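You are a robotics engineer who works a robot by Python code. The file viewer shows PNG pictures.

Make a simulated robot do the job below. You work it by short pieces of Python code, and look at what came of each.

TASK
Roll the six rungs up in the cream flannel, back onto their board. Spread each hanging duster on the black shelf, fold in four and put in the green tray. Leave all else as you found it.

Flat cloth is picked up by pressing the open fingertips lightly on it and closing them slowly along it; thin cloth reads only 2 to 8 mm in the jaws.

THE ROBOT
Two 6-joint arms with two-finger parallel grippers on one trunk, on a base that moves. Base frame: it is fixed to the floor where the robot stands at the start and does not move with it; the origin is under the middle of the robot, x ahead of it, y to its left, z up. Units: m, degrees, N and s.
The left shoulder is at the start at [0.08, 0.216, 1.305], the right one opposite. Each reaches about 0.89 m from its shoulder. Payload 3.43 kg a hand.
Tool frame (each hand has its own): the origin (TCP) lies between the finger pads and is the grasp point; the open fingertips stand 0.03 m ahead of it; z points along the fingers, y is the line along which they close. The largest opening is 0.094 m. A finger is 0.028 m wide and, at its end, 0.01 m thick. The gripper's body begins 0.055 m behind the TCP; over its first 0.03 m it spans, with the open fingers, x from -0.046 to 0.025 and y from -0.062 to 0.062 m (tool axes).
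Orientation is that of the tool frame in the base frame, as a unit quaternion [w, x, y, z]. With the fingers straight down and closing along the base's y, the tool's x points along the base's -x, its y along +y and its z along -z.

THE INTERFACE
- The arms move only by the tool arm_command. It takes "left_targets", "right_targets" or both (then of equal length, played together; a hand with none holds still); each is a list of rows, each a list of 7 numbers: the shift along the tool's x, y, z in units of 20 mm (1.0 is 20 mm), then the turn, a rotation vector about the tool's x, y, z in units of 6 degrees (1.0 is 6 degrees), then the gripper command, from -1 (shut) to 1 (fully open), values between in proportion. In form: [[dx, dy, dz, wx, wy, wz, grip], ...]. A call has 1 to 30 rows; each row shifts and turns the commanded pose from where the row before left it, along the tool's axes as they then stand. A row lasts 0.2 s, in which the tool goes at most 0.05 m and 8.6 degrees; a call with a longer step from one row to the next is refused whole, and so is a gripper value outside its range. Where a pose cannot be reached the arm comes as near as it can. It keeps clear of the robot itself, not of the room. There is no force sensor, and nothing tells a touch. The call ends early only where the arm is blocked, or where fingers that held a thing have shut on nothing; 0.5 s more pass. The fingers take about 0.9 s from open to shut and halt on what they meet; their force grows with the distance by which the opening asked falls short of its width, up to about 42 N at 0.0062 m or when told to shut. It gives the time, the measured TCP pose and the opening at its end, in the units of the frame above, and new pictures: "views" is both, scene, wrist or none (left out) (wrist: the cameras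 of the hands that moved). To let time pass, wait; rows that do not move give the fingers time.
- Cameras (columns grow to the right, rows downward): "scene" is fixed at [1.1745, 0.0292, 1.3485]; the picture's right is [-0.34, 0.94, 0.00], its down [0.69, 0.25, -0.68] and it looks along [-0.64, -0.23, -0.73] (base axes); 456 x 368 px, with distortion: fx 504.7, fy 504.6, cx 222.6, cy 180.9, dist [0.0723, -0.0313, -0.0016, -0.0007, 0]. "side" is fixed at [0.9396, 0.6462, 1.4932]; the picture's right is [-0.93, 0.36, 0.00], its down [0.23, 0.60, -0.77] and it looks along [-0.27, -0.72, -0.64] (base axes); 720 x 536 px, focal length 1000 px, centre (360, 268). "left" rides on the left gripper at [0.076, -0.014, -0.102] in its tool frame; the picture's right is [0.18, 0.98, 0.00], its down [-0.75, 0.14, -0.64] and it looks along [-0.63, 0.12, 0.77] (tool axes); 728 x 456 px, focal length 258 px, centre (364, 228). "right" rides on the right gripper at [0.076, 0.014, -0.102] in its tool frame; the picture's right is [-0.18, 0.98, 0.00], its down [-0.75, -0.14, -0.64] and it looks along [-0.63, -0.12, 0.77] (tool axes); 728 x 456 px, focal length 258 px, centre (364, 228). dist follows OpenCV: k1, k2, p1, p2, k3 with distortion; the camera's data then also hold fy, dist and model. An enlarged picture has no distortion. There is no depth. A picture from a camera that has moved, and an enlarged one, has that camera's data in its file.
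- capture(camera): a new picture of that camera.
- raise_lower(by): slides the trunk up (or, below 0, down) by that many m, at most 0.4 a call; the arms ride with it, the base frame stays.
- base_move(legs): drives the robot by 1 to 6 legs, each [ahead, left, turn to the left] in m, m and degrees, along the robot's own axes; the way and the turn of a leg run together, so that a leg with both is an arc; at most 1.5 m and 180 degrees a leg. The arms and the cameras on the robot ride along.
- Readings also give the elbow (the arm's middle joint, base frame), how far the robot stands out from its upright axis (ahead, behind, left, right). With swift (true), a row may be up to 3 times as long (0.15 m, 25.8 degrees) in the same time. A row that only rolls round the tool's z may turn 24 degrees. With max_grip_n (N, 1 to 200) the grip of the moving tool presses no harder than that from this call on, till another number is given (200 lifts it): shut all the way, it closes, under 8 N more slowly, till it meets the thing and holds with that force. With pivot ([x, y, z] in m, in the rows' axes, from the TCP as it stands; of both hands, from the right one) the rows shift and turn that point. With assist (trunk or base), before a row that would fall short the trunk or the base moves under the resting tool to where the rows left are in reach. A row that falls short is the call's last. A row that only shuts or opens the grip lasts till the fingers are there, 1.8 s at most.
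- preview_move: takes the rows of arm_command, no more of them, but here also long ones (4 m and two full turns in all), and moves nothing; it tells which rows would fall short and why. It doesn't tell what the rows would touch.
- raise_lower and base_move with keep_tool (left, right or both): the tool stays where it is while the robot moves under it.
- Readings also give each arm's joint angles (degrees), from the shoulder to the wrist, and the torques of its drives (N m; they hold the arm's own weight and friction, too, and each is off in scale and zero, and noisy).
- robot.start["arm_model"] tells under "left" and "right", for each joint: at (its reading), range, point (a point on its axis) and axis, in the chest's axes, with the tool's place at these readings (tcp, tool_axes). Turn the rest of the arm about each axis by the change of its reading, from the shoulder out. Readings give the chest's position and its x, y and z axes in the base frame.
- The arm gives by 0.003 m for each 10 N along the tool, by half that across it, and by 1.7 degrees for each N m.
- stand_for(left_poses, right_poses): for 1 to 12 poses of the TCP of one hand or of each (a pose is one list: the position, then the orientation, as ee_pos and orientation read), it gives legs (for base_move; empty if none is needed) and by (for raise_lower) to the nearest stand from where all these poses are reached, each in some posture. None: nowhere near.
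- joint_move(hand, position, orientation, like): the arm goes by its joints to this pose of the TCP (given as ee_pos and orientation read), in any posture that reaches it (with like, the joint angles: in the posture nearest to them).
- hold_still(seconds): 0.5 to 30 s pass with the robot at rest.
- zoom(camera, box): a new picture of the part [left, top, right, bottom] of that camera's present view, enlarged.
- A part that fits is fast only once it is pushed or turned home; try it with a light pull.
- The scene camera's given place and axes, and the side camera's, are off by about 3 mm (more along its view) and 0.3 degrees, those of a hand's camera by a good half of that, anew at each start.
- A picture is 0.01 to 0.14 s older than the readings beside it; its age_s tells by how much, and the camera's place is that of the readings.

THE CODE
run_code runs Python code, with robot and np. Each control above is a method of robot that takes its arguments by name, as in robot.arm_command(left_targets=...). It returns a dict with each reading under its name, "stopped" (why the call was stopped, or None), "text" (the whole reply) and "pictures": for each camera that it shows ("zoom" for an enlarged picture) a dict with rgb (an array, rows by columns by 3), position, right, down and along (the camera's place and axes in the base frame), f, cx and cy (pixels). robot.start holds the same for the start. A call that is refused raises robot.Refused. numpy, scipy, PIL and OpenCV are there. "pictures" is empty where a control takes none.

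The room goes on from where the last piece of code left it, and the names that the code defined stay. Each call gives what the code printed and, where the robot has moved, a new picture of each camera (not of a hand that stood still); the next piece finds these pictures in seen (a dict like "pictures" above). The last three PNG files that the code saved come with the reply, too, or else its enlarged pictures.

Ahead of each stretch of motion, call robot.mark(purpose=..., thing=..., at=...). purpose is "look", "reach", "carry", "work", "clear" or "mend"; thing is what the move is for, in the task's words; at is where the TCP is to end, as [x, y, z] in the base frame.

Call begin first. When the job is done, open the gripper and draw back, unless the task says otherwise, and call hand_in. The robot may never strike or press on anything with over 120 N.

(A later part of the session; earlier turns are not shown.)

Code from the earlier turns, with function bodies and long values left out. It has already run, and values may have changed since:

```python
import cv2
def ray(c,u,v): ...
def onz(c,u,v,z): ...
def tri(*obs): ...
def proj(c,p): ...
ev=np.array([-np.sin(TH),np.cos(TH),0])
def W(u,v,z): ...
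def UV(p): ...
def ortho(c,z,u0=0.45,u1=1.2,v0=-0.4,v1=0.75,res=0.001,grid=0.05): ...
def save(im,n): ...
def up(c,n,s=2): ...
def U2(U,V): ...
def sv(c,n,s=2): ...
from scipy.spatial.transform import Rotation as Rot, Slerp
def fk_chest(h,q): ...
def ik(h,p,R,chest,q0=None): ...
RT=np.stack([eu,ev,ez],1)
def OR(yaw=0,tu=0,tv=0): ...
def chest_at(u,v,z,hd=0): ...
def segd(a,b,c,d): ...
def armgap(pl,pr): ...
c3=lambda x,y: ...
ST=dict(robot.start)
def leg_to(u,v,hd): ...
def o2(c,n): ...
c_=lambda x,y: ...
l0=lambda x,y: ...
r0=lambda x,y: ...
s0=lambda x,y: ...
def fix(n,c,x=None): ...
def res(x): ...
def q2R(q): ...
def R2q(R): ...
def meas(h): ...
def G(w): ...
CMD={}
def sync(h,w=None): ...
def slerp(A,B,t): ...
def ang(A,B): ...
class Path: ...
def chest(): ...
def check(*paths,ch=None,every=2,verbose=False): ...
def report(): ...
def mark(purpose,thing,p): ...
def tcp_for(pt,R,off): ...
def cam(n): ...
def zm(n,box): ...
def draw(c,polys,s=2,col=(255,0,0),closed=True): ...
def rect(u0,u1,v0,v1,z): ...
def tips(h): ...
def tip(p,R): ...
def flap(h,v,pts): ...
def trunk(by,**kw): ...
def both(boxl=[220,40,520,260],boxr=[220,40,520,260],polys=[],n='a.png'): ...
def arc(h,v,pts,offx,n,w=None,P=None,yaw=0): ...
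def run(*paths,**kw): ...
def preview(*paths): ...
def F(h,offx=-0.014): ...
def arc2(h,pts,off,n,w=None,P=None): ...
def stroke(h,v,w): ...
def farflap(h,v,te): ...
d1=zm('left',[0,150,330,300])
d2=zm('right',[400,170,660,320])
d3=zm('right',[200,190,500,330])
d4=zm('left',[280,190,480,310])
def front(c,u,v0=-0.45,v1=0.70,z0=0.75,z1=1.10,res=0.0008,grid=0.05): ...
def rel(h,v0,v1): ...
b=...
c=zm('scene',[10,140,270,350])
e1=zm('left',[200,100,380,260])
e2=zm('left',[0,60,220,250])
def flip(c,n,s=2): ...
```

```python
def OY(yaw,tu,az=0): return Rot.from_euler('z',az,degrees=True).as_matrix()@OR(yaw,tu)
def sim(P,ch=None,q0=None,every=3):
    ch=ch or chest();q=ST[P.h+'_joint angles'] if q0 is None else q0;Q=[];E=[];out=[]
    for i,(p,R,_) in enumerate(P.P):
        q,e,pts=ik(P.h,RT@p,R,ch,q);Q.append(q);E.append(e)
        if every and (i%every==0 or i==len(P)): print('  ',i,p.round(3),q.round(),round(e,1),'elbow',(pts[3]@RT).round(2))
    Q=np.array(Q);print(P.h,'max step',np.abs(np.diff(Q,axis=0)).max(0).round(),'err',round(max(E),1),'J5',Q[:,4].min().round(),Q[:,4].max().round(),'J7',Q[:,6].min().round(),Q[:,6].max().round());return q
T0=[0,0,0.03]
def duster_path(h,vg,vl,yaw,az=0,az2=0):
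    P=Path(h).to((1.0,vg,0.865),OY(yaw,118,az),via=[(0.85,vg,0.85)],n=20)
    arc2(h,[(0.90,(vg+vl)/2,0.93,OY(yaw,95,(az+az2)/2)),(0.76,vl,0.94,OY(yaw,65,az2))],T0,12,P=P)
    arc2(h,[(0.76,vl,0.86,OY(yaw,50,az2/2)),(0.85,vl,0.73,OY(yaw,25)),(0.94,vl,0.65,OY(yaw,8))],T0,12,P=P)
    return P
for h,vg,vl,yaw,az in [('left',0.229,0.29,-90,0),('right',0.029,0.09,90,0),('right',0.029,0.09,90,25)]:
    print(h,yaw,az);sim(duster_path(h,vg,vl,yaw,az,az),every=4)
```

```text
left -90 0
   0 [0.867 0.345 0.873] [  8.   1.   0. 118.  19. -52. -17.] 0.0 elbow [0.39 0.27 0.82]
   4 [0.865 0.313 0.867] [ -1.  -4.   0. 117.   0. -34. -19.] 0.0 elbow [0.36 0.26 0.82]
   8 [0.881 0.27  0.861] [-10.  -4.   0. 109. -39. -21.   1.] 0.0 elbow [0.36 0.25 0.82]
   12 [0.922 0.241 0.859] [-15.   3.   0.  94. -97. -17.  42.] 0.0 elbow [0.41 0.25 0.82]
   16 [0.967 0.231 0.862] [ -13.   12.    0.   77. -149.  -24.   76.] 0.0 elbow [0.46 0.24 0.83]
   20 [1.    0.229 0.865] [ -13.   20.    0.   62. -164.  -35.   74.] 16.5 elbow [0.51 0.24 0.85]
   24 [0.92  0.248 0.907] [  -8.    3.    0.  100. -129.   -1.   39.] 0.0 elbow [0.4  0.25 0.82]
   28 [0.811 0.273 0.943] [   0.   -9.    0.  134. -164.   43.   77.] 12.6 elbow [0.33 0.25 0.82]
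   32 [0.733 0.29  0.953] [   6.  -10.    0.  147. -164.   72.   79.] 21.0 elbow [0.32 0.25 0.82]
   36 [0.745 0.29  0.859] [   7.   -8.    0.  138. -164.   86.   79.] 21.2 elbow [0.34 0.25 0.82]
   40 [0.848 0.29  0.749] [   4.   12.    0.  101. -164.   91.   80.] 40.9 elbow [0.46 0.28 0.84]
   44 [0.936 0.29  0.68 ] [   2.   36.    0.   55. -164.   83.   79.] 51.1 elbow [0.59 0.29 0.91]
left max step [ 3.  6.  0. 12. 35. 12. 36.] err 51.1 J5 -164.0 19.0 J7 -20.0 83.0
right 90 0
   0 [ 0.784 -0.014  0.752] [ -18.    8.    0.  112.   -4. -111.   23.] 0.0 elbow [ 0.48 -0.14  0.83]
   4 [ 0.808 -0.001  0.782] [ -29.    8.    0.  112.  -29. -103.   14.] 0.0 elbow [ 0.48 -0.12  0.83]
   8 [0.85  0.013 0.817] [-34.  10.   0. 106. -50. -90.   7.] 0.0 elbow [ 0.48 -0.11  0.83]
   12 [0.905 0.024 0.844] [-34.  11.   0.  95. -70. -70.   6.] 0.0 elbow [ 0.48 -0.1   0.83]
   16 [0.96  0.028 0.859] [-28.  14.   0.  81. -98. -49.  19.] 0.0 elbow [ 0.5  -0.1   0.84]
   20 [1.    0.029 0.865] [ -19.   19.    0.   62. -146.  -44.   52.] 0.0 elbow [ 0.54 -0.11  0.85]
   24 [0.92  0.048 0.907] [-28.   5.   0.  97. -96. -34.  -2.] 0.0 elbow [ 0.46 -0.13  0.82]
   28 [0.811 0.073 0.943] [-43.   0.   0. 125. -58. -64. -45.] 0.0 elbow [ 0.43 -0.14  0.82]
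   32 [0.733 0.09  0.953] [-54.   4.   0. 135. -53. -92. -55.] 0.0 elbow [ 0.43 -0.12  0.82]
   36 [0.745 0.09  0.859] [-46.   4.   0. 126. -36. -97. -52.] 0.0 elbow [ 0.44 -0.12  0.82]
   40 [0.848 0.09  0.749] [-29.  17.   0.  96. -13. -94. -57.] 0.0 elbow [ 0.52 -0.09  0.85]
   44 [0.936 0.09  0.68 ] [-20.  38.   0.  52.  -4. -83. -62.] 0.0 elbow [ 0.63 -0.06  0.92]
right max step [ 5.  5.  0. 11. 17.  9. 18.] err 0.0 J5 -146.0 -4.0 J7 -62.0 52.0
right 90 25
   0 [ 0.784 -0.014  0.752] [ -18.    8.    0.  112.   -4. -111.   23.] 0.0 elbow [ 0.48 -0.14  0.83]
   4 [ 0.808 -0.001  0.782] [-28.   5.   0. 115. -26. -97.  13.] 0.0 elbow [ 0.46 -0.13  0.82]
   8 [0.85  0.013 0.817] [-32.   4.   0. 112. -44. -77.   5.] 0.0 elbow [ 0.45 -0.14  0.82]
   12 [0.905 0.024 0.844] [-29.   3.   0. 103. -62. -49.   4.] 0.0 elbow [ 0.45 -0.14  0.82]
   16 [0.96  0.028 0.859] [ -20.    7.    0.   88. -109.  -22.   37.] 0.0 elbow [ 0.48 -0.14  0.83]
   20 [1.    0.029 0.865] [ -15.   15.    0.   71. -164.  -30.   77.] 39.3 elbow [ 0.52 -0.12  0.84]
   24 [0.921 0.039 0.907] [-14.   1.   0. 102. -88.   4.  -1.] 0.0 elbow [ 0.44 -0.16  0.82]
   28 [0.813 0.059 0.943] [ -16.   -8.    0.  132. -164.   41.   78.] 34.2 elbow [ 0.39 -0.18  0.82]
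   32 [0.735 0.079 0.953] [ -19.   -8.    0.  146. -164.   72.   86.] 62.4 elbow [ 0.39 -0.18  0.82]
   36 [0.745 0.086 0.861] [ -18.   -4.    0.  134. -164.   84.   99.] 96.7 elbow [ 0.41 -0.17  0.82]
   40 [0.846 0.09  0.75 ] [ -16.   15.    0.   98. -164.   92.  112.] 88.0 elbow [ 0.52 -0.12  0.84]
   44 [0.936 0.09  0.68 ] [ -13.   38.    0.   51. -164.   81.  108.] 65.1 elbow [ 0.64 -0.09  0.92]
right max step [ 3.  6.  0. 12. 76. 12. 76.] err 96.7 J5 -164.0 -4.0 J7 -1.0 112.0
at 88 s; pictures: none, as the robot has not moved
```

```python
def hem_z(c,v,u,col):
    zs=np.arange(0.89,0.83,-0.0002);q=proj(c,np.array([W(u,v,z) for z in zs])).astype(np.float32)
    px=cv2.remap(np.ascontiguousarray(c['rgb']),q[None,:,0],q[None,:,1],cv2.INTER_LINEAR)[0].astype(float)
    s={'pink':px[:,0]-px[:,1],'blue':px[:,2]-px[:,0],'yellow':px[:,0]-px[:,2]}[col]
    s=np.convolve(s,np.ones(3)/3,'same');th=(np.median(s[100:140])+np.median(s[-50:-5]))/2
    return zs[120+np.argmax(s[120:]<th)]
def hem(cs,v,col,u=1.035):
    return UV(tri(*[(c,*proj(c,W(u,v,hem_z(c,v,u,col)))) for c in cs])[0]),[round(hem_z(c,v,u,col),4) for c in cs]
def hem2(lo,hi,v,col,u=1.035):
    za,zb=hem_z(lo,v,u,col),hem_z(hi,v,u,col);A,B=UV(lo['position']),UV(hi['position'])
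    sa,sb=(za-A[2])/(u-A[0]),(zb-B[2])/(u-B[0]);du=(zb-za)/(sa-sb);return round(u+du,4),round(za+sa*du,4)
for v in np.arange(0.02,0.245,0.015): print(round(v,3),hem2(d1,e2,v,'pink'))
fl2=lambda c,x,y:(c,727-(x/2-.25),455-(y/2-.25))
print('pink L front',UV(tri(fl2(d1,99,437),fl2(e1,857,716),fl2(d2,1056,580))[0]),'back',UV(tri(fl2(d1,86,429),fl2(e1,809,657))[0]),'R front',UV(tri(fl2(d1,712,517),fl2(e2,1432,774))[0]))
def boxpts(x,y,z,n=(3,4,3)): return np.array(np.meshgrid(np.linspace(*x,n[0]),np.linspace(*y,n[1]),np.linspace(*z,n[2]))).reshape(3,-1).T
def handpts(h,p,R,w):
    s=-1 if h=='left' else 1
    parts={'finger':np.vstack([boxpts((-.014,.014),(k*w/2,k*(w/2+.01)),(-.055,.03),(2,2,5)) for k in (1,-1)]),
     'body':np.vstack([boxpts((-.022,.025),(-max(.058,w/2+.017),max(.058,w/2+.017)),(-.115,-.055)),boxpts((-.046,-.02),(-.018,.018),(-.10,-.06),(2,2,2)),boxpts((-.036,.036),(-.036,.036),(-.245,-.115),(3,3,4))]),
     'cam':boxpts((.06,.102),(s*.014-.018,s*.014+.018),(-.13,-.092),(2,2,2))}
    M=RT.T@R;return {k:p+v@M.T for k,v in parts.items()}
OBST={'shelf':(0.584,0.988,-0.09,0.65,0.5,0.641),'roll':(0.63,0.94,-0.078,0.028,0.6,0.704),'tray':(0.585,0.92,-0.315,-0.115,0.6,0.68),'stack':(0.2,0.55,0.375,1,0.6,0.96),'stack2':(0.2,0.47,0.375,1,0.6,1.11),'rail':(1.035,1.058,-0.28,0.53,0.965,0.988),'post':(1.03,1.07,-0.29,-0.255,0.6,1.0),'dusters':(1.025,1.065,-0.245,0.52,0.85,0.98)}
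def clear(*paths,skip=()):
    n=max(len(p) for p in paths);D={p.h:p for p in paths};best={}
    for i in range(n+1):
        H={h:handpts(h,*(D[h].P[min(i,len(D[h]))] if h in D else CMD[h])) for h in ('left','right')}
        for h in D:
            for k,X in H[h].items():
                for o,b in OBST.items():
                    if o in skip: continue
                    d=np.linalg.norm(np.maximum(0,np.maximum(np.array(b[::2])-X,X-np.array(b[1::2]))),axis=1).min()
                    if d<best.get((h,k,o),(9,))[0]: best[(h,k,o)]=(round(d,3),i)
        A,B=[np.vstack(list(H[h].values())) for h in H];d=np.linalg.norm(A[:,None]-B[None],axis=2).min()
        if d<best.get(('hands',),(9,))[0]: best[('hands',)]=(round(d,3),i)
    print('near:',{' '.join(k):(float(v[0]),v[1]) for k,v in best.items() if v[0]<0.03})
def lowoff(h,R,w):
    s=1 if R[2,1]<0 else -1
    return [0,s*w/2,0.03]
def scoop_pose(h,hem_uvz,R,w,depth,gap):
    a_=RT.T@R[:,2];o=lowoff(h,R,w);n_=-np.sign(o[1])*(RT.T@R[:,1])
    return tcp_for(np.array(hem_uvz)+a_*depth-n_*gap,R,o)
RL,RR=OY(-90,118,15),OY(90,118,0)
pl=scoop_pose('left',(1.035,0.226,0.853),RL,0.07,-0.012,0.012);pr=scoop_pose('right',(1.035,0.032,0.853),RR,0.07,-0.012,0.012)
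a=Path('left').to((0.88,0.27,0.868),OY(-35,82,12),w=0.06,n=7,ease=False).to(pl,RL,w=0.07,n=11)
b=Path('right').to(pr,RR,w=0.07,via=[(0.82,0.01,0.84)],n=18)
print(pl,pr);sim(a);sim(b);check(a,b,every=4);clear(a,b)
```

```text
0.02 (np.float64(1.0363), np.float64(0.8539))
0.035 (np.float64(1.039), np.float64(0.8538))
0.05 (np.float64(1.039), np.float64(0.8534))
0.065 (np.float64(1.0376), np.float64(0.8529))
0.08 (np.float64(1.033), np.float64(0.8525))
0.095 (np.float64(1.0324), np.float64(0.8525))
0.11 (np.float64(1.0357), np.float64(0.8522))
0.125 (np.float64(1.0357), np.float64(0.8522))
0.14 (np.float64(1.0324), np.float64(0.8529))
0.155 (np.float64(1.0324), np.float64(0.8531))
0.17 (np.float64(1.0324), np.float64(0.8537))
0.185 (np.float64(1.0357), np.float64(0.854))
0.2 (np.float64(1.041), np.float64(0.8541))
0.215 (np.float64(1.039), np.float64(0.8542))
0.23 (np.float64(1.0343), np.float64(0.8544))
0.245 (np.float64(1.0376), np.float64(0.8541))
pink L front [1.0374 0.2484 0.8538] back [1.0629 0.2514 0.8653] R front [1.0355 0.01   0.8544]
[0.9887 0.2136 0.8536] [0.9871 0.032  0.8536]
   0 [0.867 0.345 0.873] [  8.   1.   0. 118.  19. -52. -17.] 0.0 elbow [0.39 0.27 0.82]
   3 [0.872 0.313 0.871] [ -1.  -1.   0. 118.   0. -42. -16.] 0.0 elbow [0.38 0.26 0.82]
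   6 [0.878 0.281 0.869] [ -9.  -2.   0. 114. -23. -35.  -9.] 0.0 elbow [0.37 0.25 0.82]
   9 [0.895 0.262 0.866] [-15.  -0.   0. 106. -53. -29.   5.] 0.0 elbow [0.38 0.25 0.82]
   12 [0.928 0.245 0.862] [-18.   6.   0.  92. -92. -28.  28.] 0.0 elbow [0.42 0.24 0.82]
   15 [0.964 0.227 0.857] [ -19.   14.    0.   75. -126.  -35.   47.] 0.0 elbow [0.47 0.23 0.84]
   18 [0.989 0.214 0.854] [ -18.   22.    0.   56. -149.  -47.   55.] 0.0 elbow [0.52 0.22 0.86]
left max step [ 3.  3.  0.  6. 13.  4.  8.] err 0.0 J5 -149.0 19.0 J7 -17.0 55.0
   0 [ 0.784 -0.014  0.752] [ -18.    8.    0.  112.   -4. -111.   23.] 0.0 elbow [ 0.48 -0.14  0.83]
   3 [ 0.798 -0.007  0.778] [ -27.    8.    0.  113.  -25. -105.   15.] 0.0 elbow [ 0.47 -0.13  0.83]
   6 [0.828 0.003 0.806] [-33.   8.   0. 110. -43. -95.   8.] 0.0 elbow [ 0.47 -0.12  0.83]
   9 [0.87  0.013 0.829] [-35.   9.   0. 102. -60. -80.   5.] 0.0 elbow [ 0.47 -0.11  0.83]
   12 [0.916 0.022 0.843] [-33.  10.   0.  92. -78. -62.   9.] 0.0 elbow [ 0.48 -0.11  0.83]
   15 [0.957 0.028 0.85 ] [ -27.   13.    0.   78. -106.  -48.   25.] 0.0 elbow [ 0.5  -0.11  0.84]
   18 [0.987 0.032 0.854] [ -20.   18.    0.   62. -146.  -46.   52.] 0.0 elbow [ 0.53 -0.11  0.85]
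right max step [ 3.  2.  0.  6. 14.  6.  9.] err 0.0 J5 -146.0 -4.0 J7 5.0 52.0
rows 18 ik err {'left': np.float64(0.0), 'right': np.float64(0.0)} arm gap 0.093 stack 0.07 end q {'left': [-18.0, 22.0, 0.0, 56.0, -149.0, -47.0, 55.0], 'right': [-20.0, 18.0, 0.0, 62.0, -146.0, -46.0, 52.0]}
near: {'left finger dusters': (0.013, 17), 'right finger roll': (0.016, 0), 'right finger dusters': (0.013, 18), 'right body roll': (0.003, 18), 'hands': (0.012, 11)}
at 88 s; pictures: none, as the robot has not moved
```

```python
RL,RR=OY(-90,115,14),OY(90,115,0)
pl=scoop_pose('left',(1.035,0.228,0.854),RL,0.07,-0.010,0.012);pr=scoop_pose('right',(1.038,0.031,0.854),RR,0.07,-0.010,0.012)
O0=[0,0,0]
a=arc2('left',[(0.90,0.29,0.87,OY(-35,82,10)),(*pl,RL)],O0,21,w=0.07)
b=arc2('right',[(0.82,0.0,0.81,OY(25,40,0)),(0.90,0.02,0.85,OY(60,80,0)),(*pr,RR)],O0,21,w=0.07)
sim(a,every=0);sim(b,every=0);check(a,b,every=4);clear(a,b);preview(a,b)
print(max(np.linalg.norm(np.array(r_)[3:6])*6 for r_ in a.rows()+b.rows()))
```

```text
left max step [ 2.  2.  0.  4. 14.  3.  9.] err 0.0 J5 -146.0 19.0 J7 -19.0 52.0
right max step [ 2.  2.  0.  6. 14.  8. 10.] err 0.0 J5 -142.0 -4.0 J7 -11.0 47.0
rows 21 ik err {'left': np.float64(0.0), 'right': np.float64(0.0)} arm gap 0.14 stack 0.07 end q {'left': [-17.0, 20.0, 0.0, 61.0, -146.0, -41.0, 52.0], 'right': [-20.0, 17.0, 0.0, 66.0, -142.0, -41.0, 47.0]}
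near: {'left finger dusters': (0.011, 20), 'right finger roll': (0.016, 0), 'right finger dusters': (0.011, 21), 'right body roll': (0.018, 21)}
every row is in reach
8.505252497930307
at 88 s; pictures: scene, side
```

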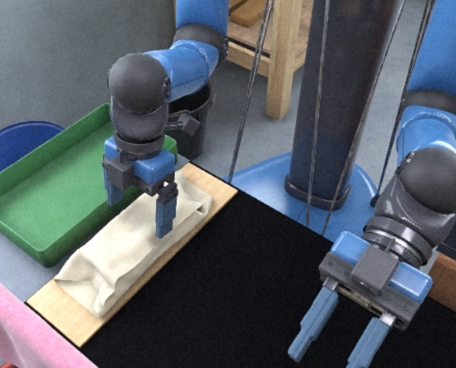

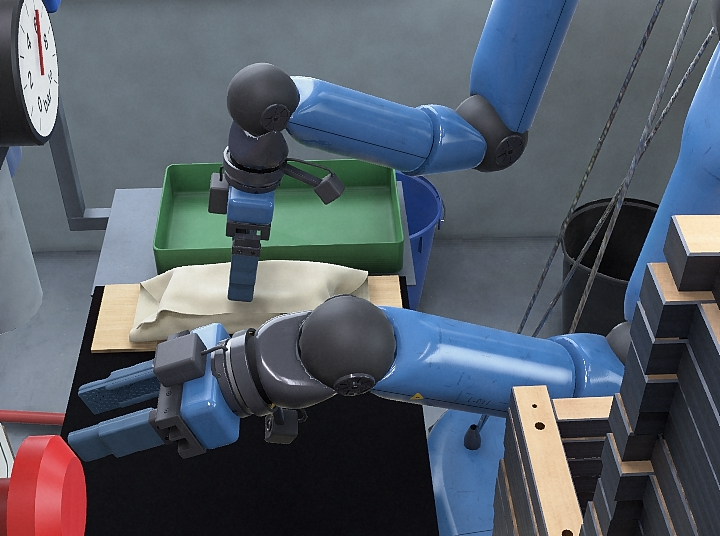

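```python
mark('reach','the pink duster',b.last[0]);run(a,b)
def hempoly(v0,v1,u=1.036,z=0.854): return [[(u,v0,z+0.1),(u,v0,z),(u,v1,z),(u,v1,z+0.1)]]
save(np.hstack([draw(zm('left',[200,40,560,300]),hempoly(0.01,0.2484)+tips('left'),1,closed=False),draw(zm('right',[170,40,530,300]),hempoly(0.01,0.2484)+tips('right'),1,closed=False)]),'a.png')
GL,GR=cam('left'),cam('right')
```

```text
left [0.9906 0.2169 0.8581] err [ 0.2 -0.   0.2] ang 0.0 w 0.0706 q [ -17.   20.    0.   62. -145.  -41.   52.] tq [0.18, 15.0, 0.21, 8.02, -0.65, -0.9, -0.1]
right [0.9919 0.0323 0.8574] err [-0.1  1.3 -0.5] ang 0.1 w 0.0704 q [ -20.   17.    0.   66. -141.  -41.   47.] tq [-0.42, 10.18, -1.5, 10.96, -0.24, -0.75, 0.02]
t 92.7 chest [0.2966 0.0306 1.1815] stopped None
at 93 s; pictures: scene, right, left, side, a.png
```

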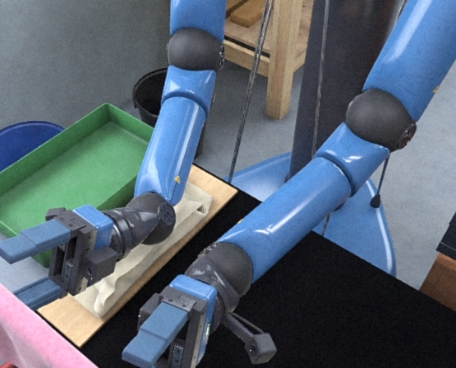

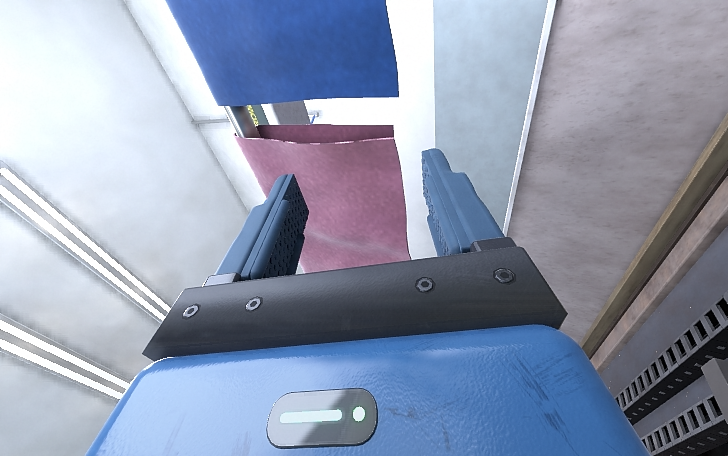

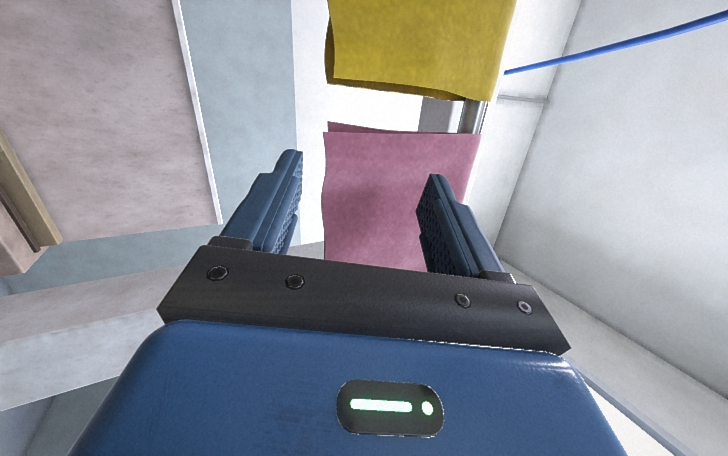

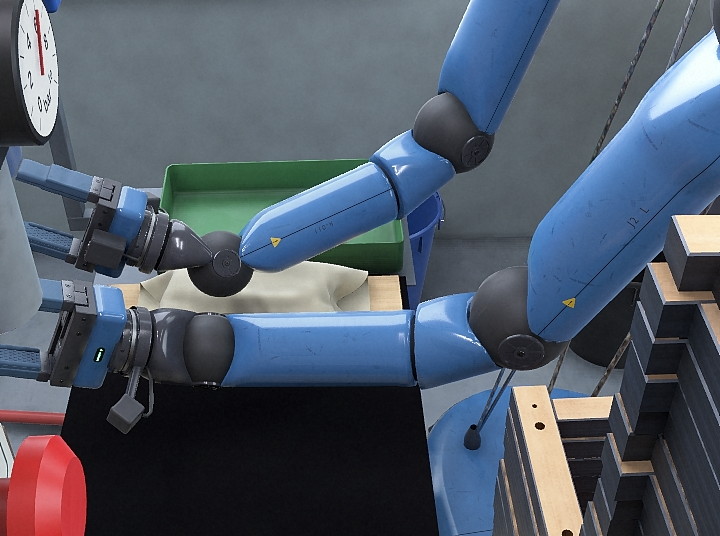

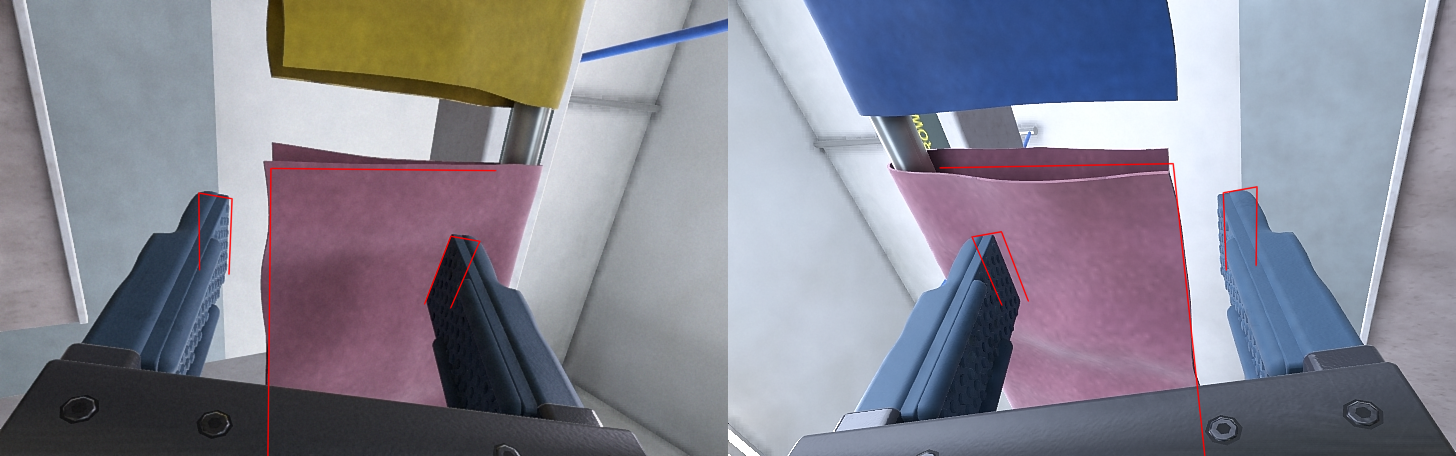

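```python
gl=zm('left',[290,60,400,170]);gr=zm('right',[340,70,450,180])
save(np.hstack([gl['rgb'],gr['rgb']]),'a.png')
print('L front',*[UV(x) if i==0 else x for i,x in enumerate(tri((GL,324,133),fl2(d1,99,437),fl2(e1,857,716),fl2(d2,1056,580)))])
print('L back',*[UV(x) if i==0 else x for i,x in enumerate(tri((GL,328,122.5),fl2(d1,86,429),fl2(e1,809,657)))])
print('R front',*[UV(x) if i==0 else x for i,x in enumerate(tri((GR,393.5,138.5),fl2(d1,712,517),fl2(e2,1432,774)))])
print('R back at z .865',UV(onz(GR,393,125,0.865)),[UV(o+d*t) for o,d in [ray(GR,393,125)] for t in (0.17,0.18,0.19)])
print('blue L front',*[UV(x) if i==0 else x for i,x in enumerate(tri((GR,398,96),fl2(d1,766,537)))])
print('yel R front',*[UV(x) if i==0 else x for i,x in enumerate(tri((GL,334,78),fl2(d2,959,577),fl2(e1,711,664)))])
```

```text
L front [1.0381 0.2487 0.8538] [0.0011, 0.0011, 0.0002, 0.0005]
L back [1.0631 0.2518 0.865 ] [0.0011, 0.001, 0.0001]
R front [1.0335 0.0117 0.8542] [0.0005, 0.0006, 0.0004]
R back at z .865 [1.0599 0.0144 0.865 ] [array([1.0548, 0.0125, 0.8629]), array([1.0635, 0.0157, 0.8665]), array([1.0723, 0.019 , 0.8701])]
blue L front [ 1.0346 -0.0088  0.8497] [0.0006, 0.0006]
yel R front [1.0339 0.2771 0.8579] [0.001, 0.0004, 0.0007]
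at 93 s; pictures: a.png
```

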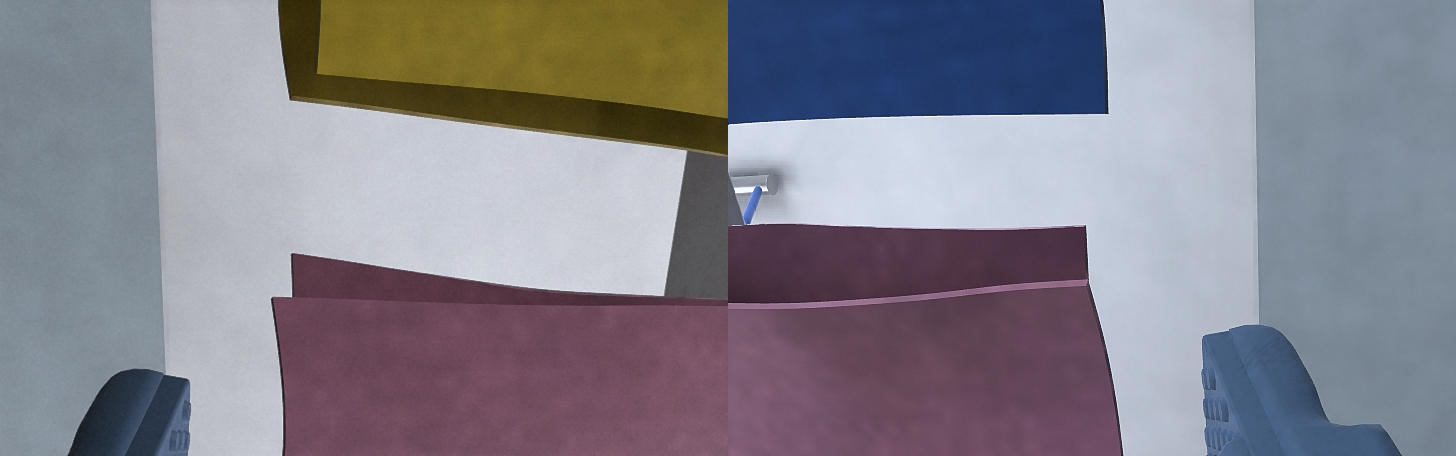

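```python
pl=scoop_pose('left',(1.0355,0.228,0.854),RL,0.07,0.018,0.008);pr=scoop_pose('right',(1.037,0.030,0.854),RR,0.07,0.018,0.008)
a=Path('left').to(pl,n=3).to(w=0.0,n=6,ease=False).wait(2);b=Path('right').to(pr,n=3).to(w=0.0,n=6,ease=False).wait(2)
clear(a,b);mark('reach','the pink duster',b.last[0]);run(a,b,max_grip_n=30)
both([200,40,560,300],[170,40,530,300])
```

```text
near: {'left finger dusters': (0.0, 2), 'right finger dusters': (0.0, 2), 'right body roll': (0.018, 0)}
left [1.0138 0.2233 0.8744] err [-0.1  0.7  1. ] ang 0.2 w 0.0019 q [ -16.   24.    0.   59. -146.  -39.   52.] tq [-0.23, 16.65, 0.04, 7.93, -0.48, -0.98, -0.13]
right [1.0141 0.0309 0.8725] err [-0.6  0.9 -0.9] ang 0.4 w 0.0027 q [ -18.   20.    0.   65. -141.  -39.   47.] tq [-0.39, 11.17, -1.09, 11.02, -0.31, -0.87, 0.1]
t 98.2 chest [0.2965 0.0305 1.1815] stopped None
at 99 s; pictures: scene, right, left, side, a.png
```

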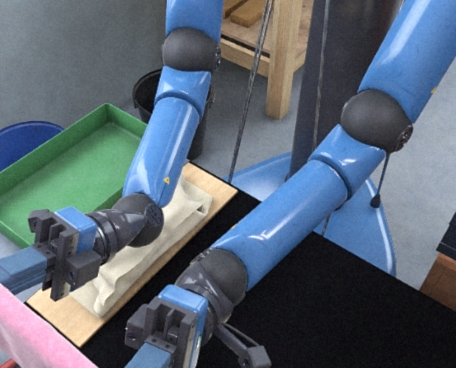

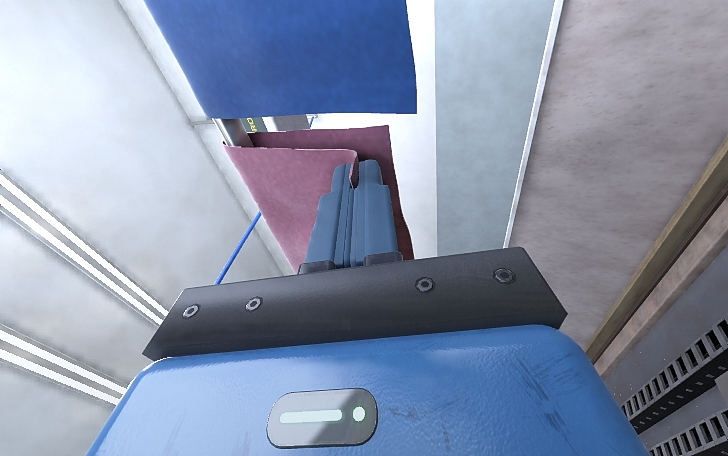

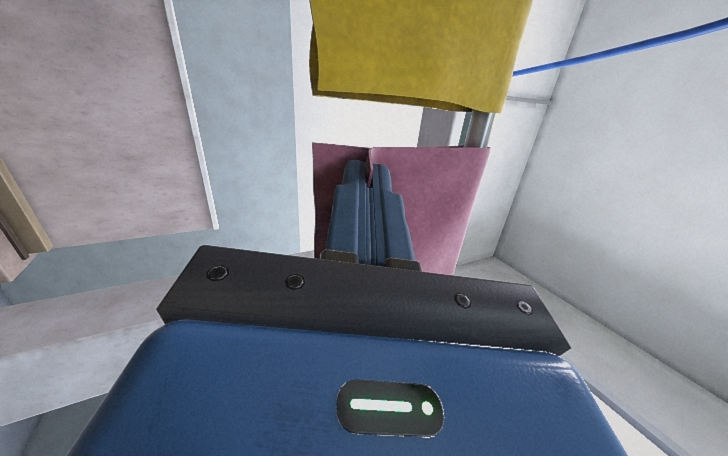

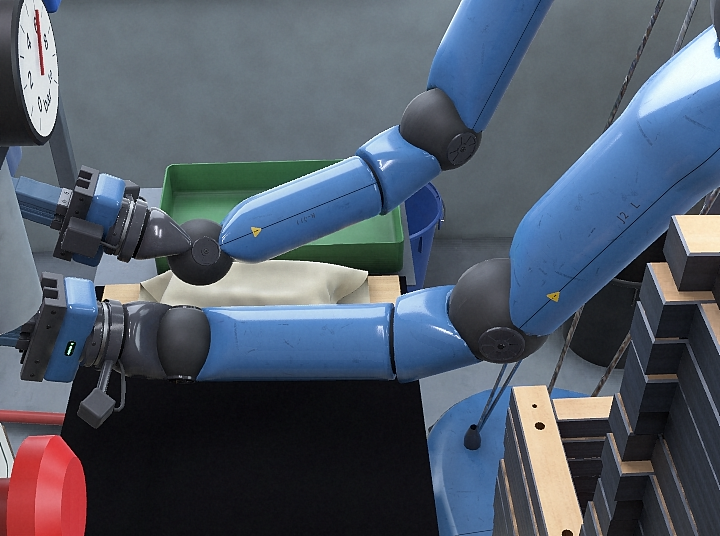

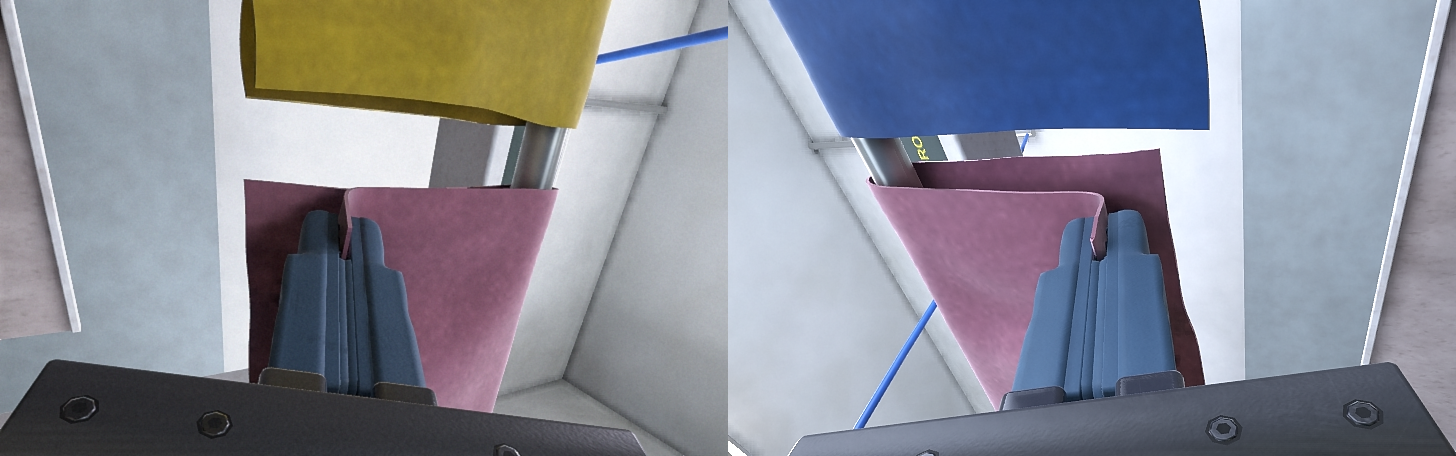

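```python
def pitch(R,d): return Rot.from_rotvec(-ev*np.radians(d)).as_matrix()@R
def tipc(h): p,R,_=CMD[h];return p+RT.T@R@np.array(T0)
def pull(h,dv,R0,tilt0=115):
    v=tipc(h)[1]
    return arc2(h,[(0.95,v+0.15*dv,0.895,pitch(R0,98-tilt0)),(0.835,v+dv,0.875,pitch(R0,72-tilt0))],T0,12)
def lay(h,R0,P=None,tilt0=115,uend=0.645):
    P=P if P is not None else Path(h);v=(P.last[0]+RT.T@P.last[1]@np.array(T0))[1]
    return arc2(h,[(0.765,v,0.785,pitch(R0,55-tilt0)),(0.69,v,0.69,pitch(R0,37-tilt0)),(uend,v,0.659,pitch(R0,27-tilt0))],T0,14,P=P)
print(tipc('left'),tipc('right'),UV(pitch(RR,-88)[:,2]))
a=pull('left',0.06,RL);b=pull('right',0.061,RR)
a2=lay('left',RL,pull('left',0.06,RL));b2=lay('right',RR,pull('right',0.061,RR))
sim(a2,every=4);sim(b2,every=4);check(a2,b2,every=4);clear(a2,b2);preview(a2,b2)
```

```text
[1.0403 0.2292 0.8861] [1.0419 0.03   0.8861] [ 0.454  0.    -0.891]
   0 [1.014 0.223 0.873] [ -16.   24.    0.   58. -146.  -40.   53.] 0.0 elbow [0.53 0.23 0.87]
   4 [0.946 0.227 0.887] [ -17.    8.    0.   90. -103.  -23.    5.] 0.0 elbow [0.44 0.24 0.83]
   8 [0.862 0.253 0.891] [-16.  -4.   0. 117. -40. -34. -60.] 0.0 elbow [0.36 0.25 0.82]
   12 [0.807 0.283 0.884] [-11. -10.   0. 130. -21. -49. -81.] 0.0 elbow [0.32 0.26 0.82]
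   16 [0.765 0.283 0.834] [-11. -16.   0. 131. -20. -56. -83.] 0.0 elbow [0.29 0.26 0.82]
   20 [0.71  0.283 0.757] [-12. -21.   0. 129. -18. -63. -84.] 0.0 elbow [0.25 0.26 0.83]
   24 [0.653 0.283 0.699] [-12. -25.   0. 127. -16. -71. -86.] 0.0 elbow [0.23 0.26 0.84]
   26 [0.631 0.283 0.685] [-12. -26.   0. 127. -16. -74. -87.] 0.0 elbow [0.22 0.27 0.84]
left max step [ 1.  4.  0.  8. 20.  5. 21.] err 0.0 J5 -146.0 -16.0 J7 -87.0 53.0
   0 [1.015 0.03  0.873] [ -18.   20.    0.   64. -142.  -39.   48.] 0.0 elbow [ 0.55 -0.1   0.85]
   4 [0.947 0.034 0.887] [ -24.    7.    0.   92. -100.  -31.    4.] 0.0 elbow [ 0.47 -0.13  0.83]
   8 [0.862 0.06  0.891] [-35.   0.   0. 112. -62. -50. -35.] 0.0 elbow [ 0.43 -0.15  0.82]
   12 [0.806 0.091 0.884] [-45.   1.   0. 119. -53. -69. -44.] 0.0 elbow [ 0.43 -0.14  0.82]
   16 [0.765 0.091 0.835] [-48.  -2.   0. 120. -48. -77. -42.] 0.0 elbow [ 0.42 -0.15  0.82]
   20 [0.71  0.091 0.758] [-52.  -6.   0. 117. -39. -84. -37.] 0.0 elbow [ 0.4  -0.17  0.82]
   24 [0.653 0.091 0.699] [-55.  -8.   0. 115. -28. -90. -32.] 0.0 elbow [ 0.4  -0.19  0.82]
   26 [0.631 0.091 0.686] [-56.  -9.   0. 114. -24. -92. -31.] 0.0 elbow [ 0.39 -0.19  0.82]
right max step [ 3.  3.  0.  7. 14.  6. 15.] err 0.0 J5 -142.0 -24.0 J7 -44.0 48.0
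rows 26 ik err {'left': np.float64(0.0), 'right': np.float64(0.0)} arm gap 0.147 stack 0.119 end q {'left': [-12.0, -26.0, 0.0, 127.0, -16.0, -74.0, -87.0], 'right': [-56.0, -9.0, 0.0, 114.0, -24.0, -92.0, -31.0]}
near: {'left finger shelf': (0.01, 26), 'left finger dusters': (0.0, 0), 'left cam stack': (0.015, 26), 'right finger shelf': (0.013, 26), 'right finger dusters': (0.0, 0)}
every row is in reach
at 99 s; pictures: scene, side
```

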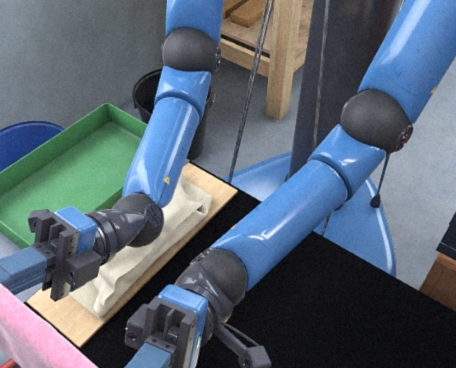

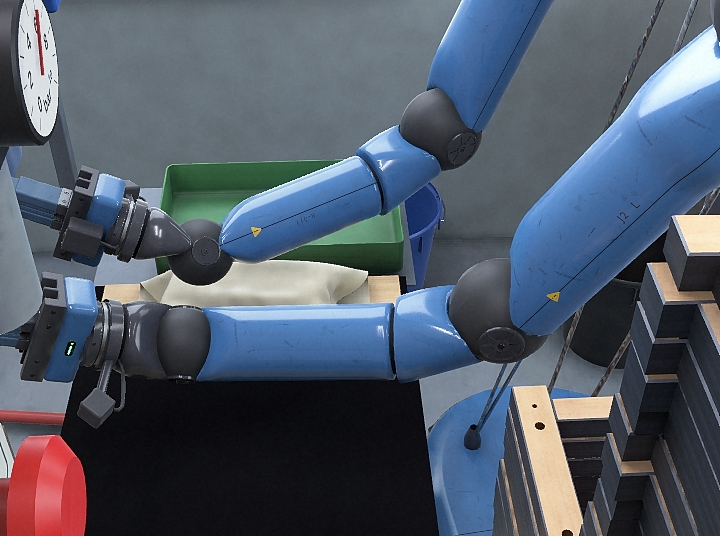

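```python
def pull(h,dv,R0,tilt0=115,n=14):
    v=tipc(h)[1]
    return arc2(h,[(0.95,v+0.15*dv,0.895,pitch(R0,98-tilt0)),(0.83,v+dv,0.875,pitch(R0,72-tilt0))],T0,n)
a=pull('left',0.057,RL);b=pull('right',0.058,RR)
mark('carry','the pink duster',(0.66,0.09,0.686));run(a,b)
```

```text
left [0.8011 0.2797 0.8843] err [-0.9  0.1  0.6] ang 0.1 w 0.0019 q [-11. -11.   0. 131. -22. -50. -80.] tq [0.08, 5.02, 0.13, 7.58, -0.48, 1.08, -0.1]
right [0.8005 0.0886 0.8837] err [-1.   0.6 -0.6] ang 0.4 w 0.0026 q [-45.   0.   0. 120. -53. -70. -44.] tq [-0.42, 6.31, -1.34, 10.01, -0.41, 0.76, 0.13]
t 102.0 chest [0.2965 0.0305 1.1815] stopped None
at 102 s; pictures: scene, right, left, side
```

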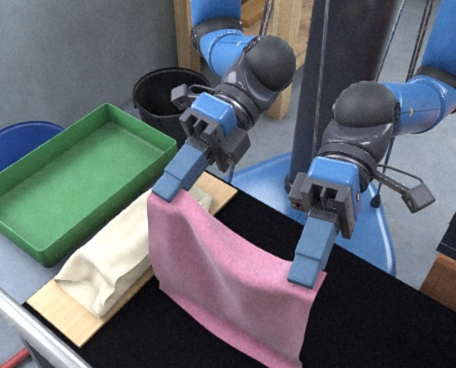

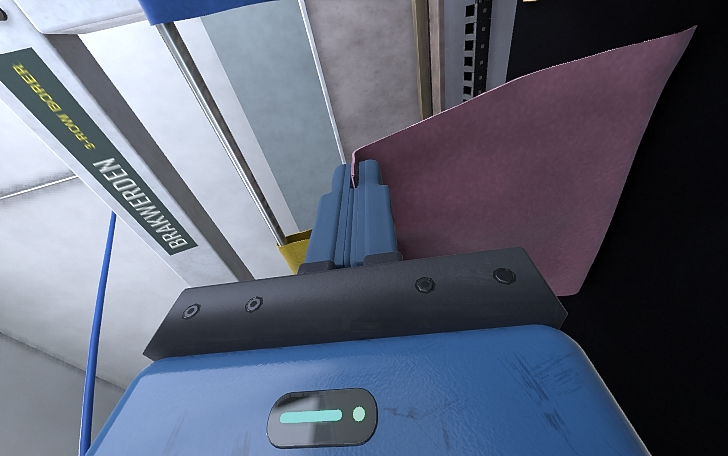

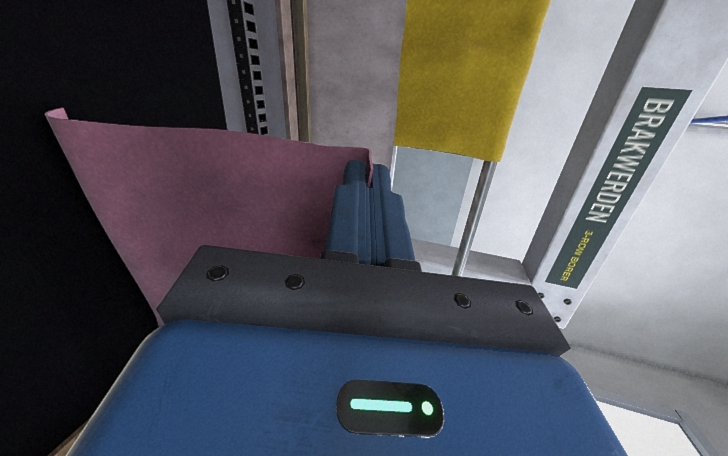

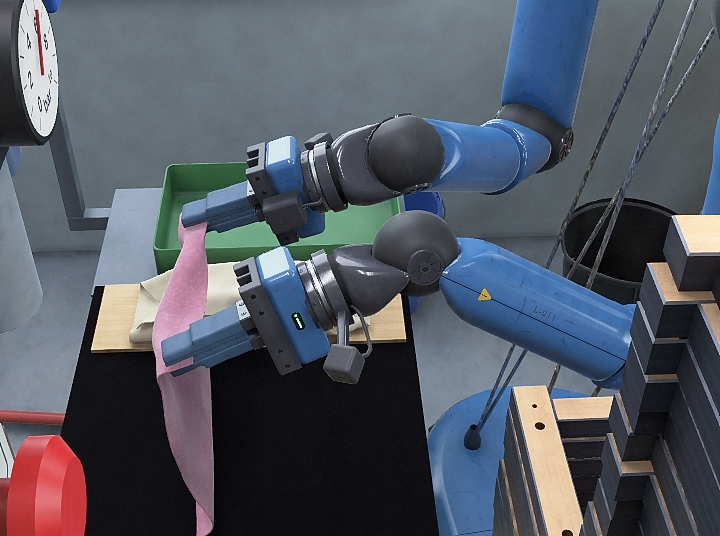

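```python
def lay(h,R0,P=None,tilt0=115,uend=0.662,first=True):
    P=P if P is not None else Path(h);v=(P.last[0]+RT.T@P.last[1]@np.array(T0))[1]
    if first: arc2(h,[(0.865,v,0.908,pitch(R0,72-tilt0)),(0.945,v,0.908,pitch(R0,70-tilt0))],T0,8,P=P)
    P.wait(2)
    return arc2(h,[(0.895,v,0.872,pitch(R0,65-tilt0)),(0.80,v,0.78,pitch(R0,50-tilt0)),(0.715,v,0.688,pitch(R0,35-tilt0)),(uend,v,0.659,pitch(R0,27-tilt0))],T0,18,P=P)
a=lay('left',RL);b=lay('right',RR)
sim(a,every=0);sim(b,every=0);clear(a,b);preview(a,b)
```

```text
left max step [0. 3. 0. 3. 1. 2. 1.] err 0.0 J5 -22.0 -16.0 J7 -87.0 -80.0
right max step [2. 2. 0. 3. 2. 2. 2.] err 0.0 J5 -53.0 -23.0 J7 -55.0 -34.0
near: {'left finger shelf': (0.01, 28), 'left cam stack': (0.024, 28), 'right finger shelf': (0.013, 28)}
every row is in reach
at 104 s; pictures: scene, side
```

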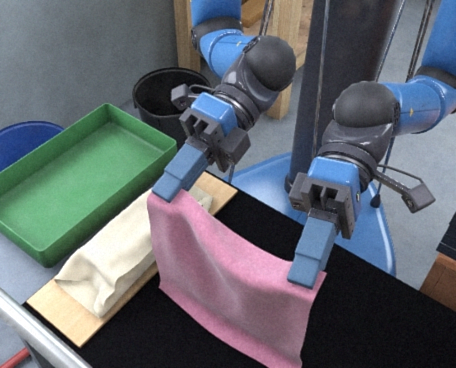

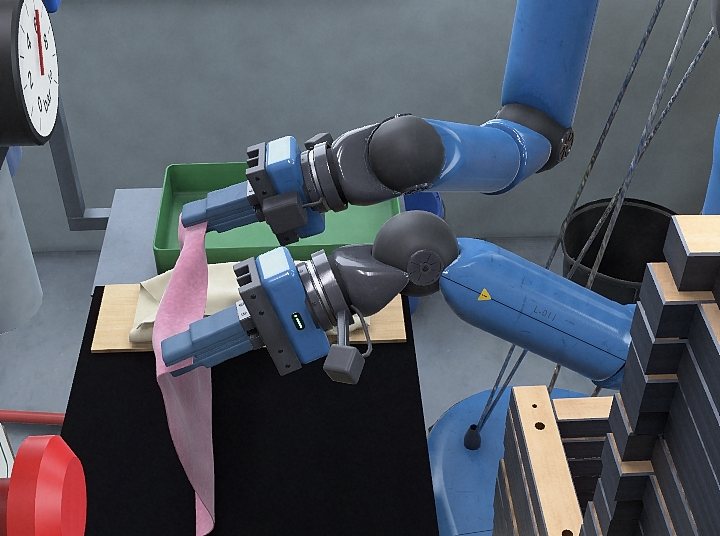

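```python
mark('work','the pink duster',b.last[0]);run(a,b)
def top(z=0.643,n='a.png',cams=('side','scene','left','right'),**kw):
    k=dict(u0=0.57,u1=1.0,v0=-0.02,v1=0.40,res=0.0008,grid=0.05);k.update(kw)
    I=[ortho(cam(c),z,**k) for c in cams]
    save(np.hstack(I) if len(I)<4 else np.vstack([np.hstack(I[:2]),np.hstack(I[2:])]),n)
top()
```

```text
left [0.6481 0.2801 0.6853] err [-0.3  0.5  0.4] ang 0.3 w 0.0019 q [-12. -24.   0. 125. -15. -76. -88.] tq [-0.53, 0.99, -0.09, 7.27, -0.46, 0.43, -0.13]
right [0.6472 0.0876 0.6859] err [-1.2 -0.4  0.2] ang 0.2 w 0.0026 q [-53.  -8.   0. 114. -23. -92. -34.] tq [-0.43, 4.54, -1.27, 9.63, -0.19, 0.37, 0.11]
t 109.7 chest [0.2964 0.0305 1.1815] stopped None
at 110 s; pictures: scene, right, left, side, a.png
```

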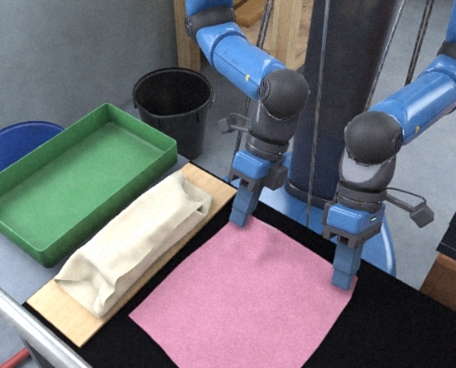

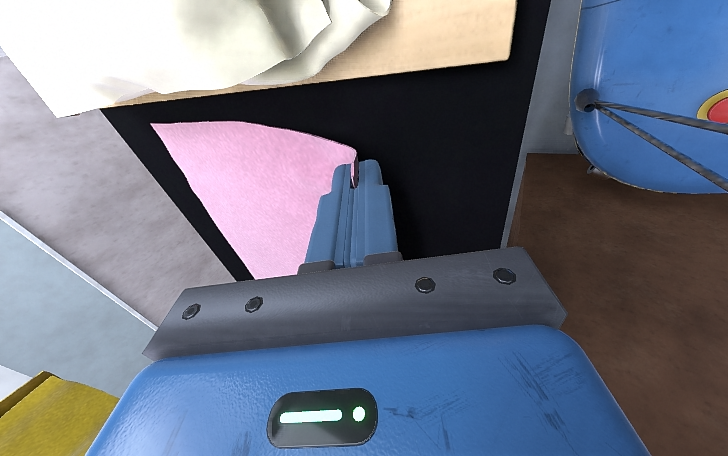

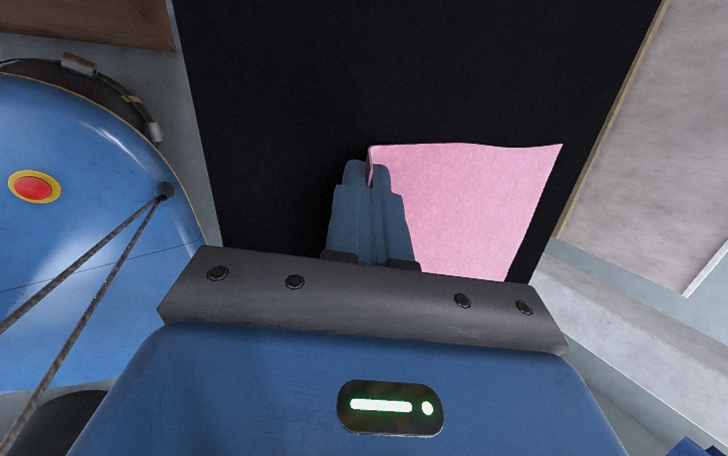

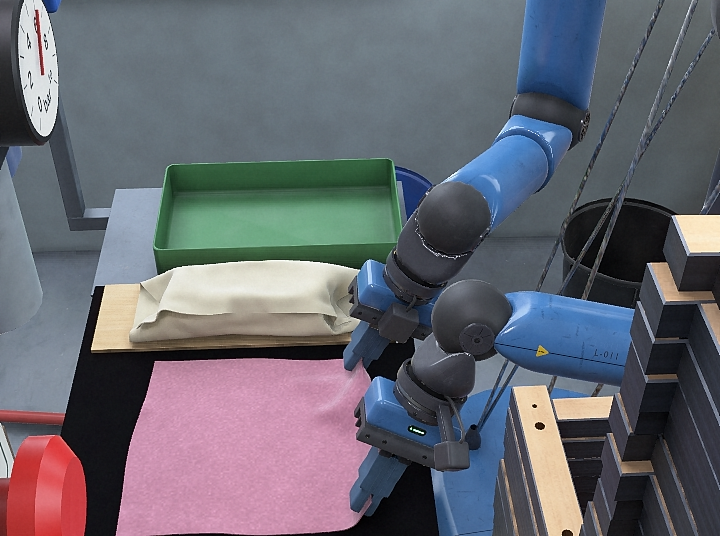

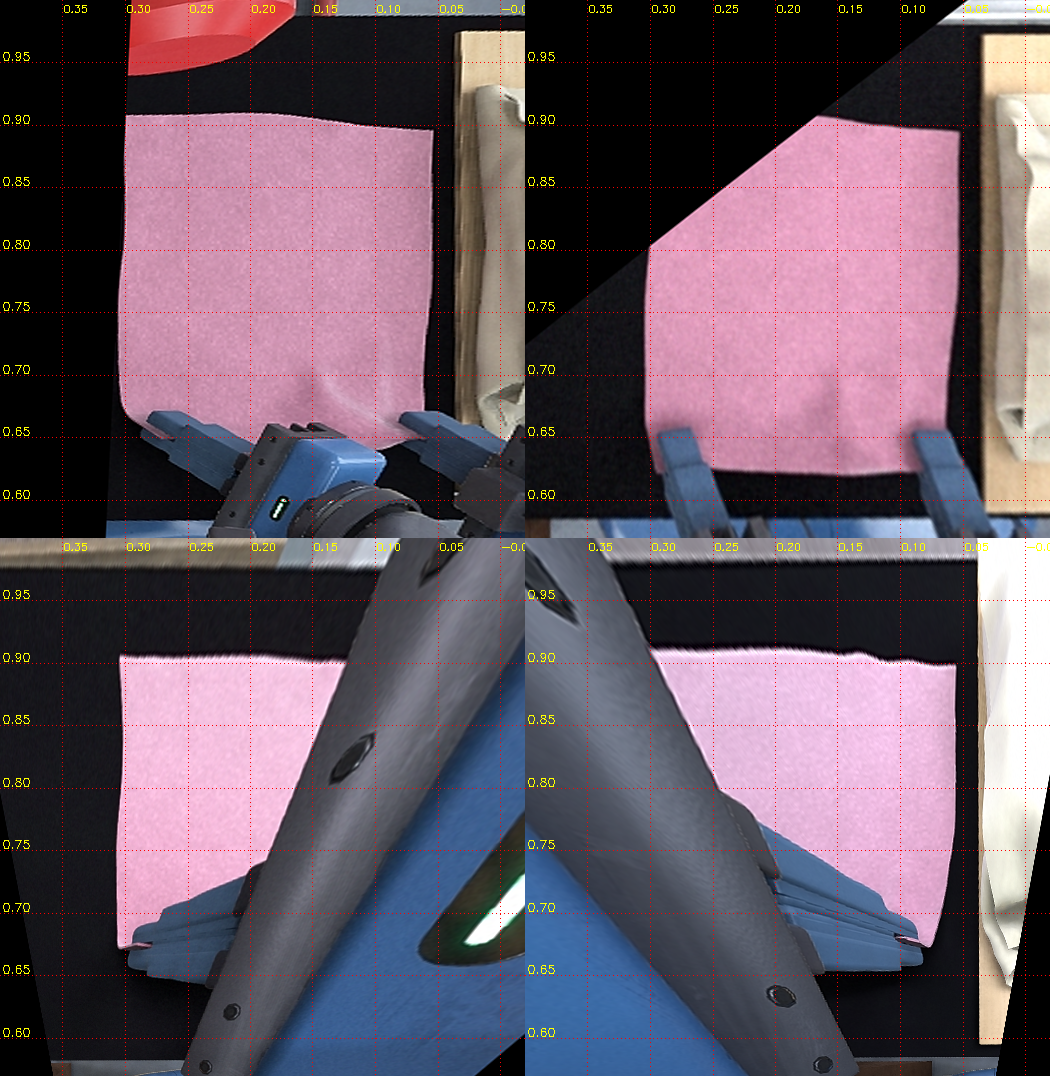

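```python
def letgo(h,R0,um,vm,Rv,tilt0=115):
    t=tipc(h);P=Path(h);R=pitch(R0,23-tilt0)
    P.add(tcp_for(t+[-0.002,0,0.002],R,T0),R,0.02);R=pitch(R0,19-tilt0);P.add(tcp_for(t+[-0.007,0,0.004],R,T0),R,0.046);P.wait(1)
    return arc2(h,[(t[0]-0.016,t[1],t[2]+0.016,pitch(R0,15-tilt0)),(t[0]+0.02,t[1],0.70,slerp(pitch(R0,10-tilt0),Rv,0.4)),(um,vm,0.675,Rv)],T0,10,P=P)
VL,VR=OR(-90),OR(90)
a=letgo('left',RL,0.77,0.281,VL);b=letgo('right',RR,0.768,0.080,VR)
check(a,b);clear(a,b);preview(a,b)
```

```text
rows 13 ik err {'left': np.float64(0.0), 'right': np.float64(0.0)} arm gap 0.147 stack 0.118 end q {'left': [-4.0, 12.0, 0.0, 98.0, -0.0, -110.0, -94.0], 'right': [-28.0, 15.0, 0.0, 93.0, 0.0, -109.0, -55.0]}
near: {'left finger shelf': (0.008, 2), 'left cam stack': (0.024, 0), 'right finger shelf': (0.011, 2)}
every row is in reach
at 110 s; pictures: scene, side
```

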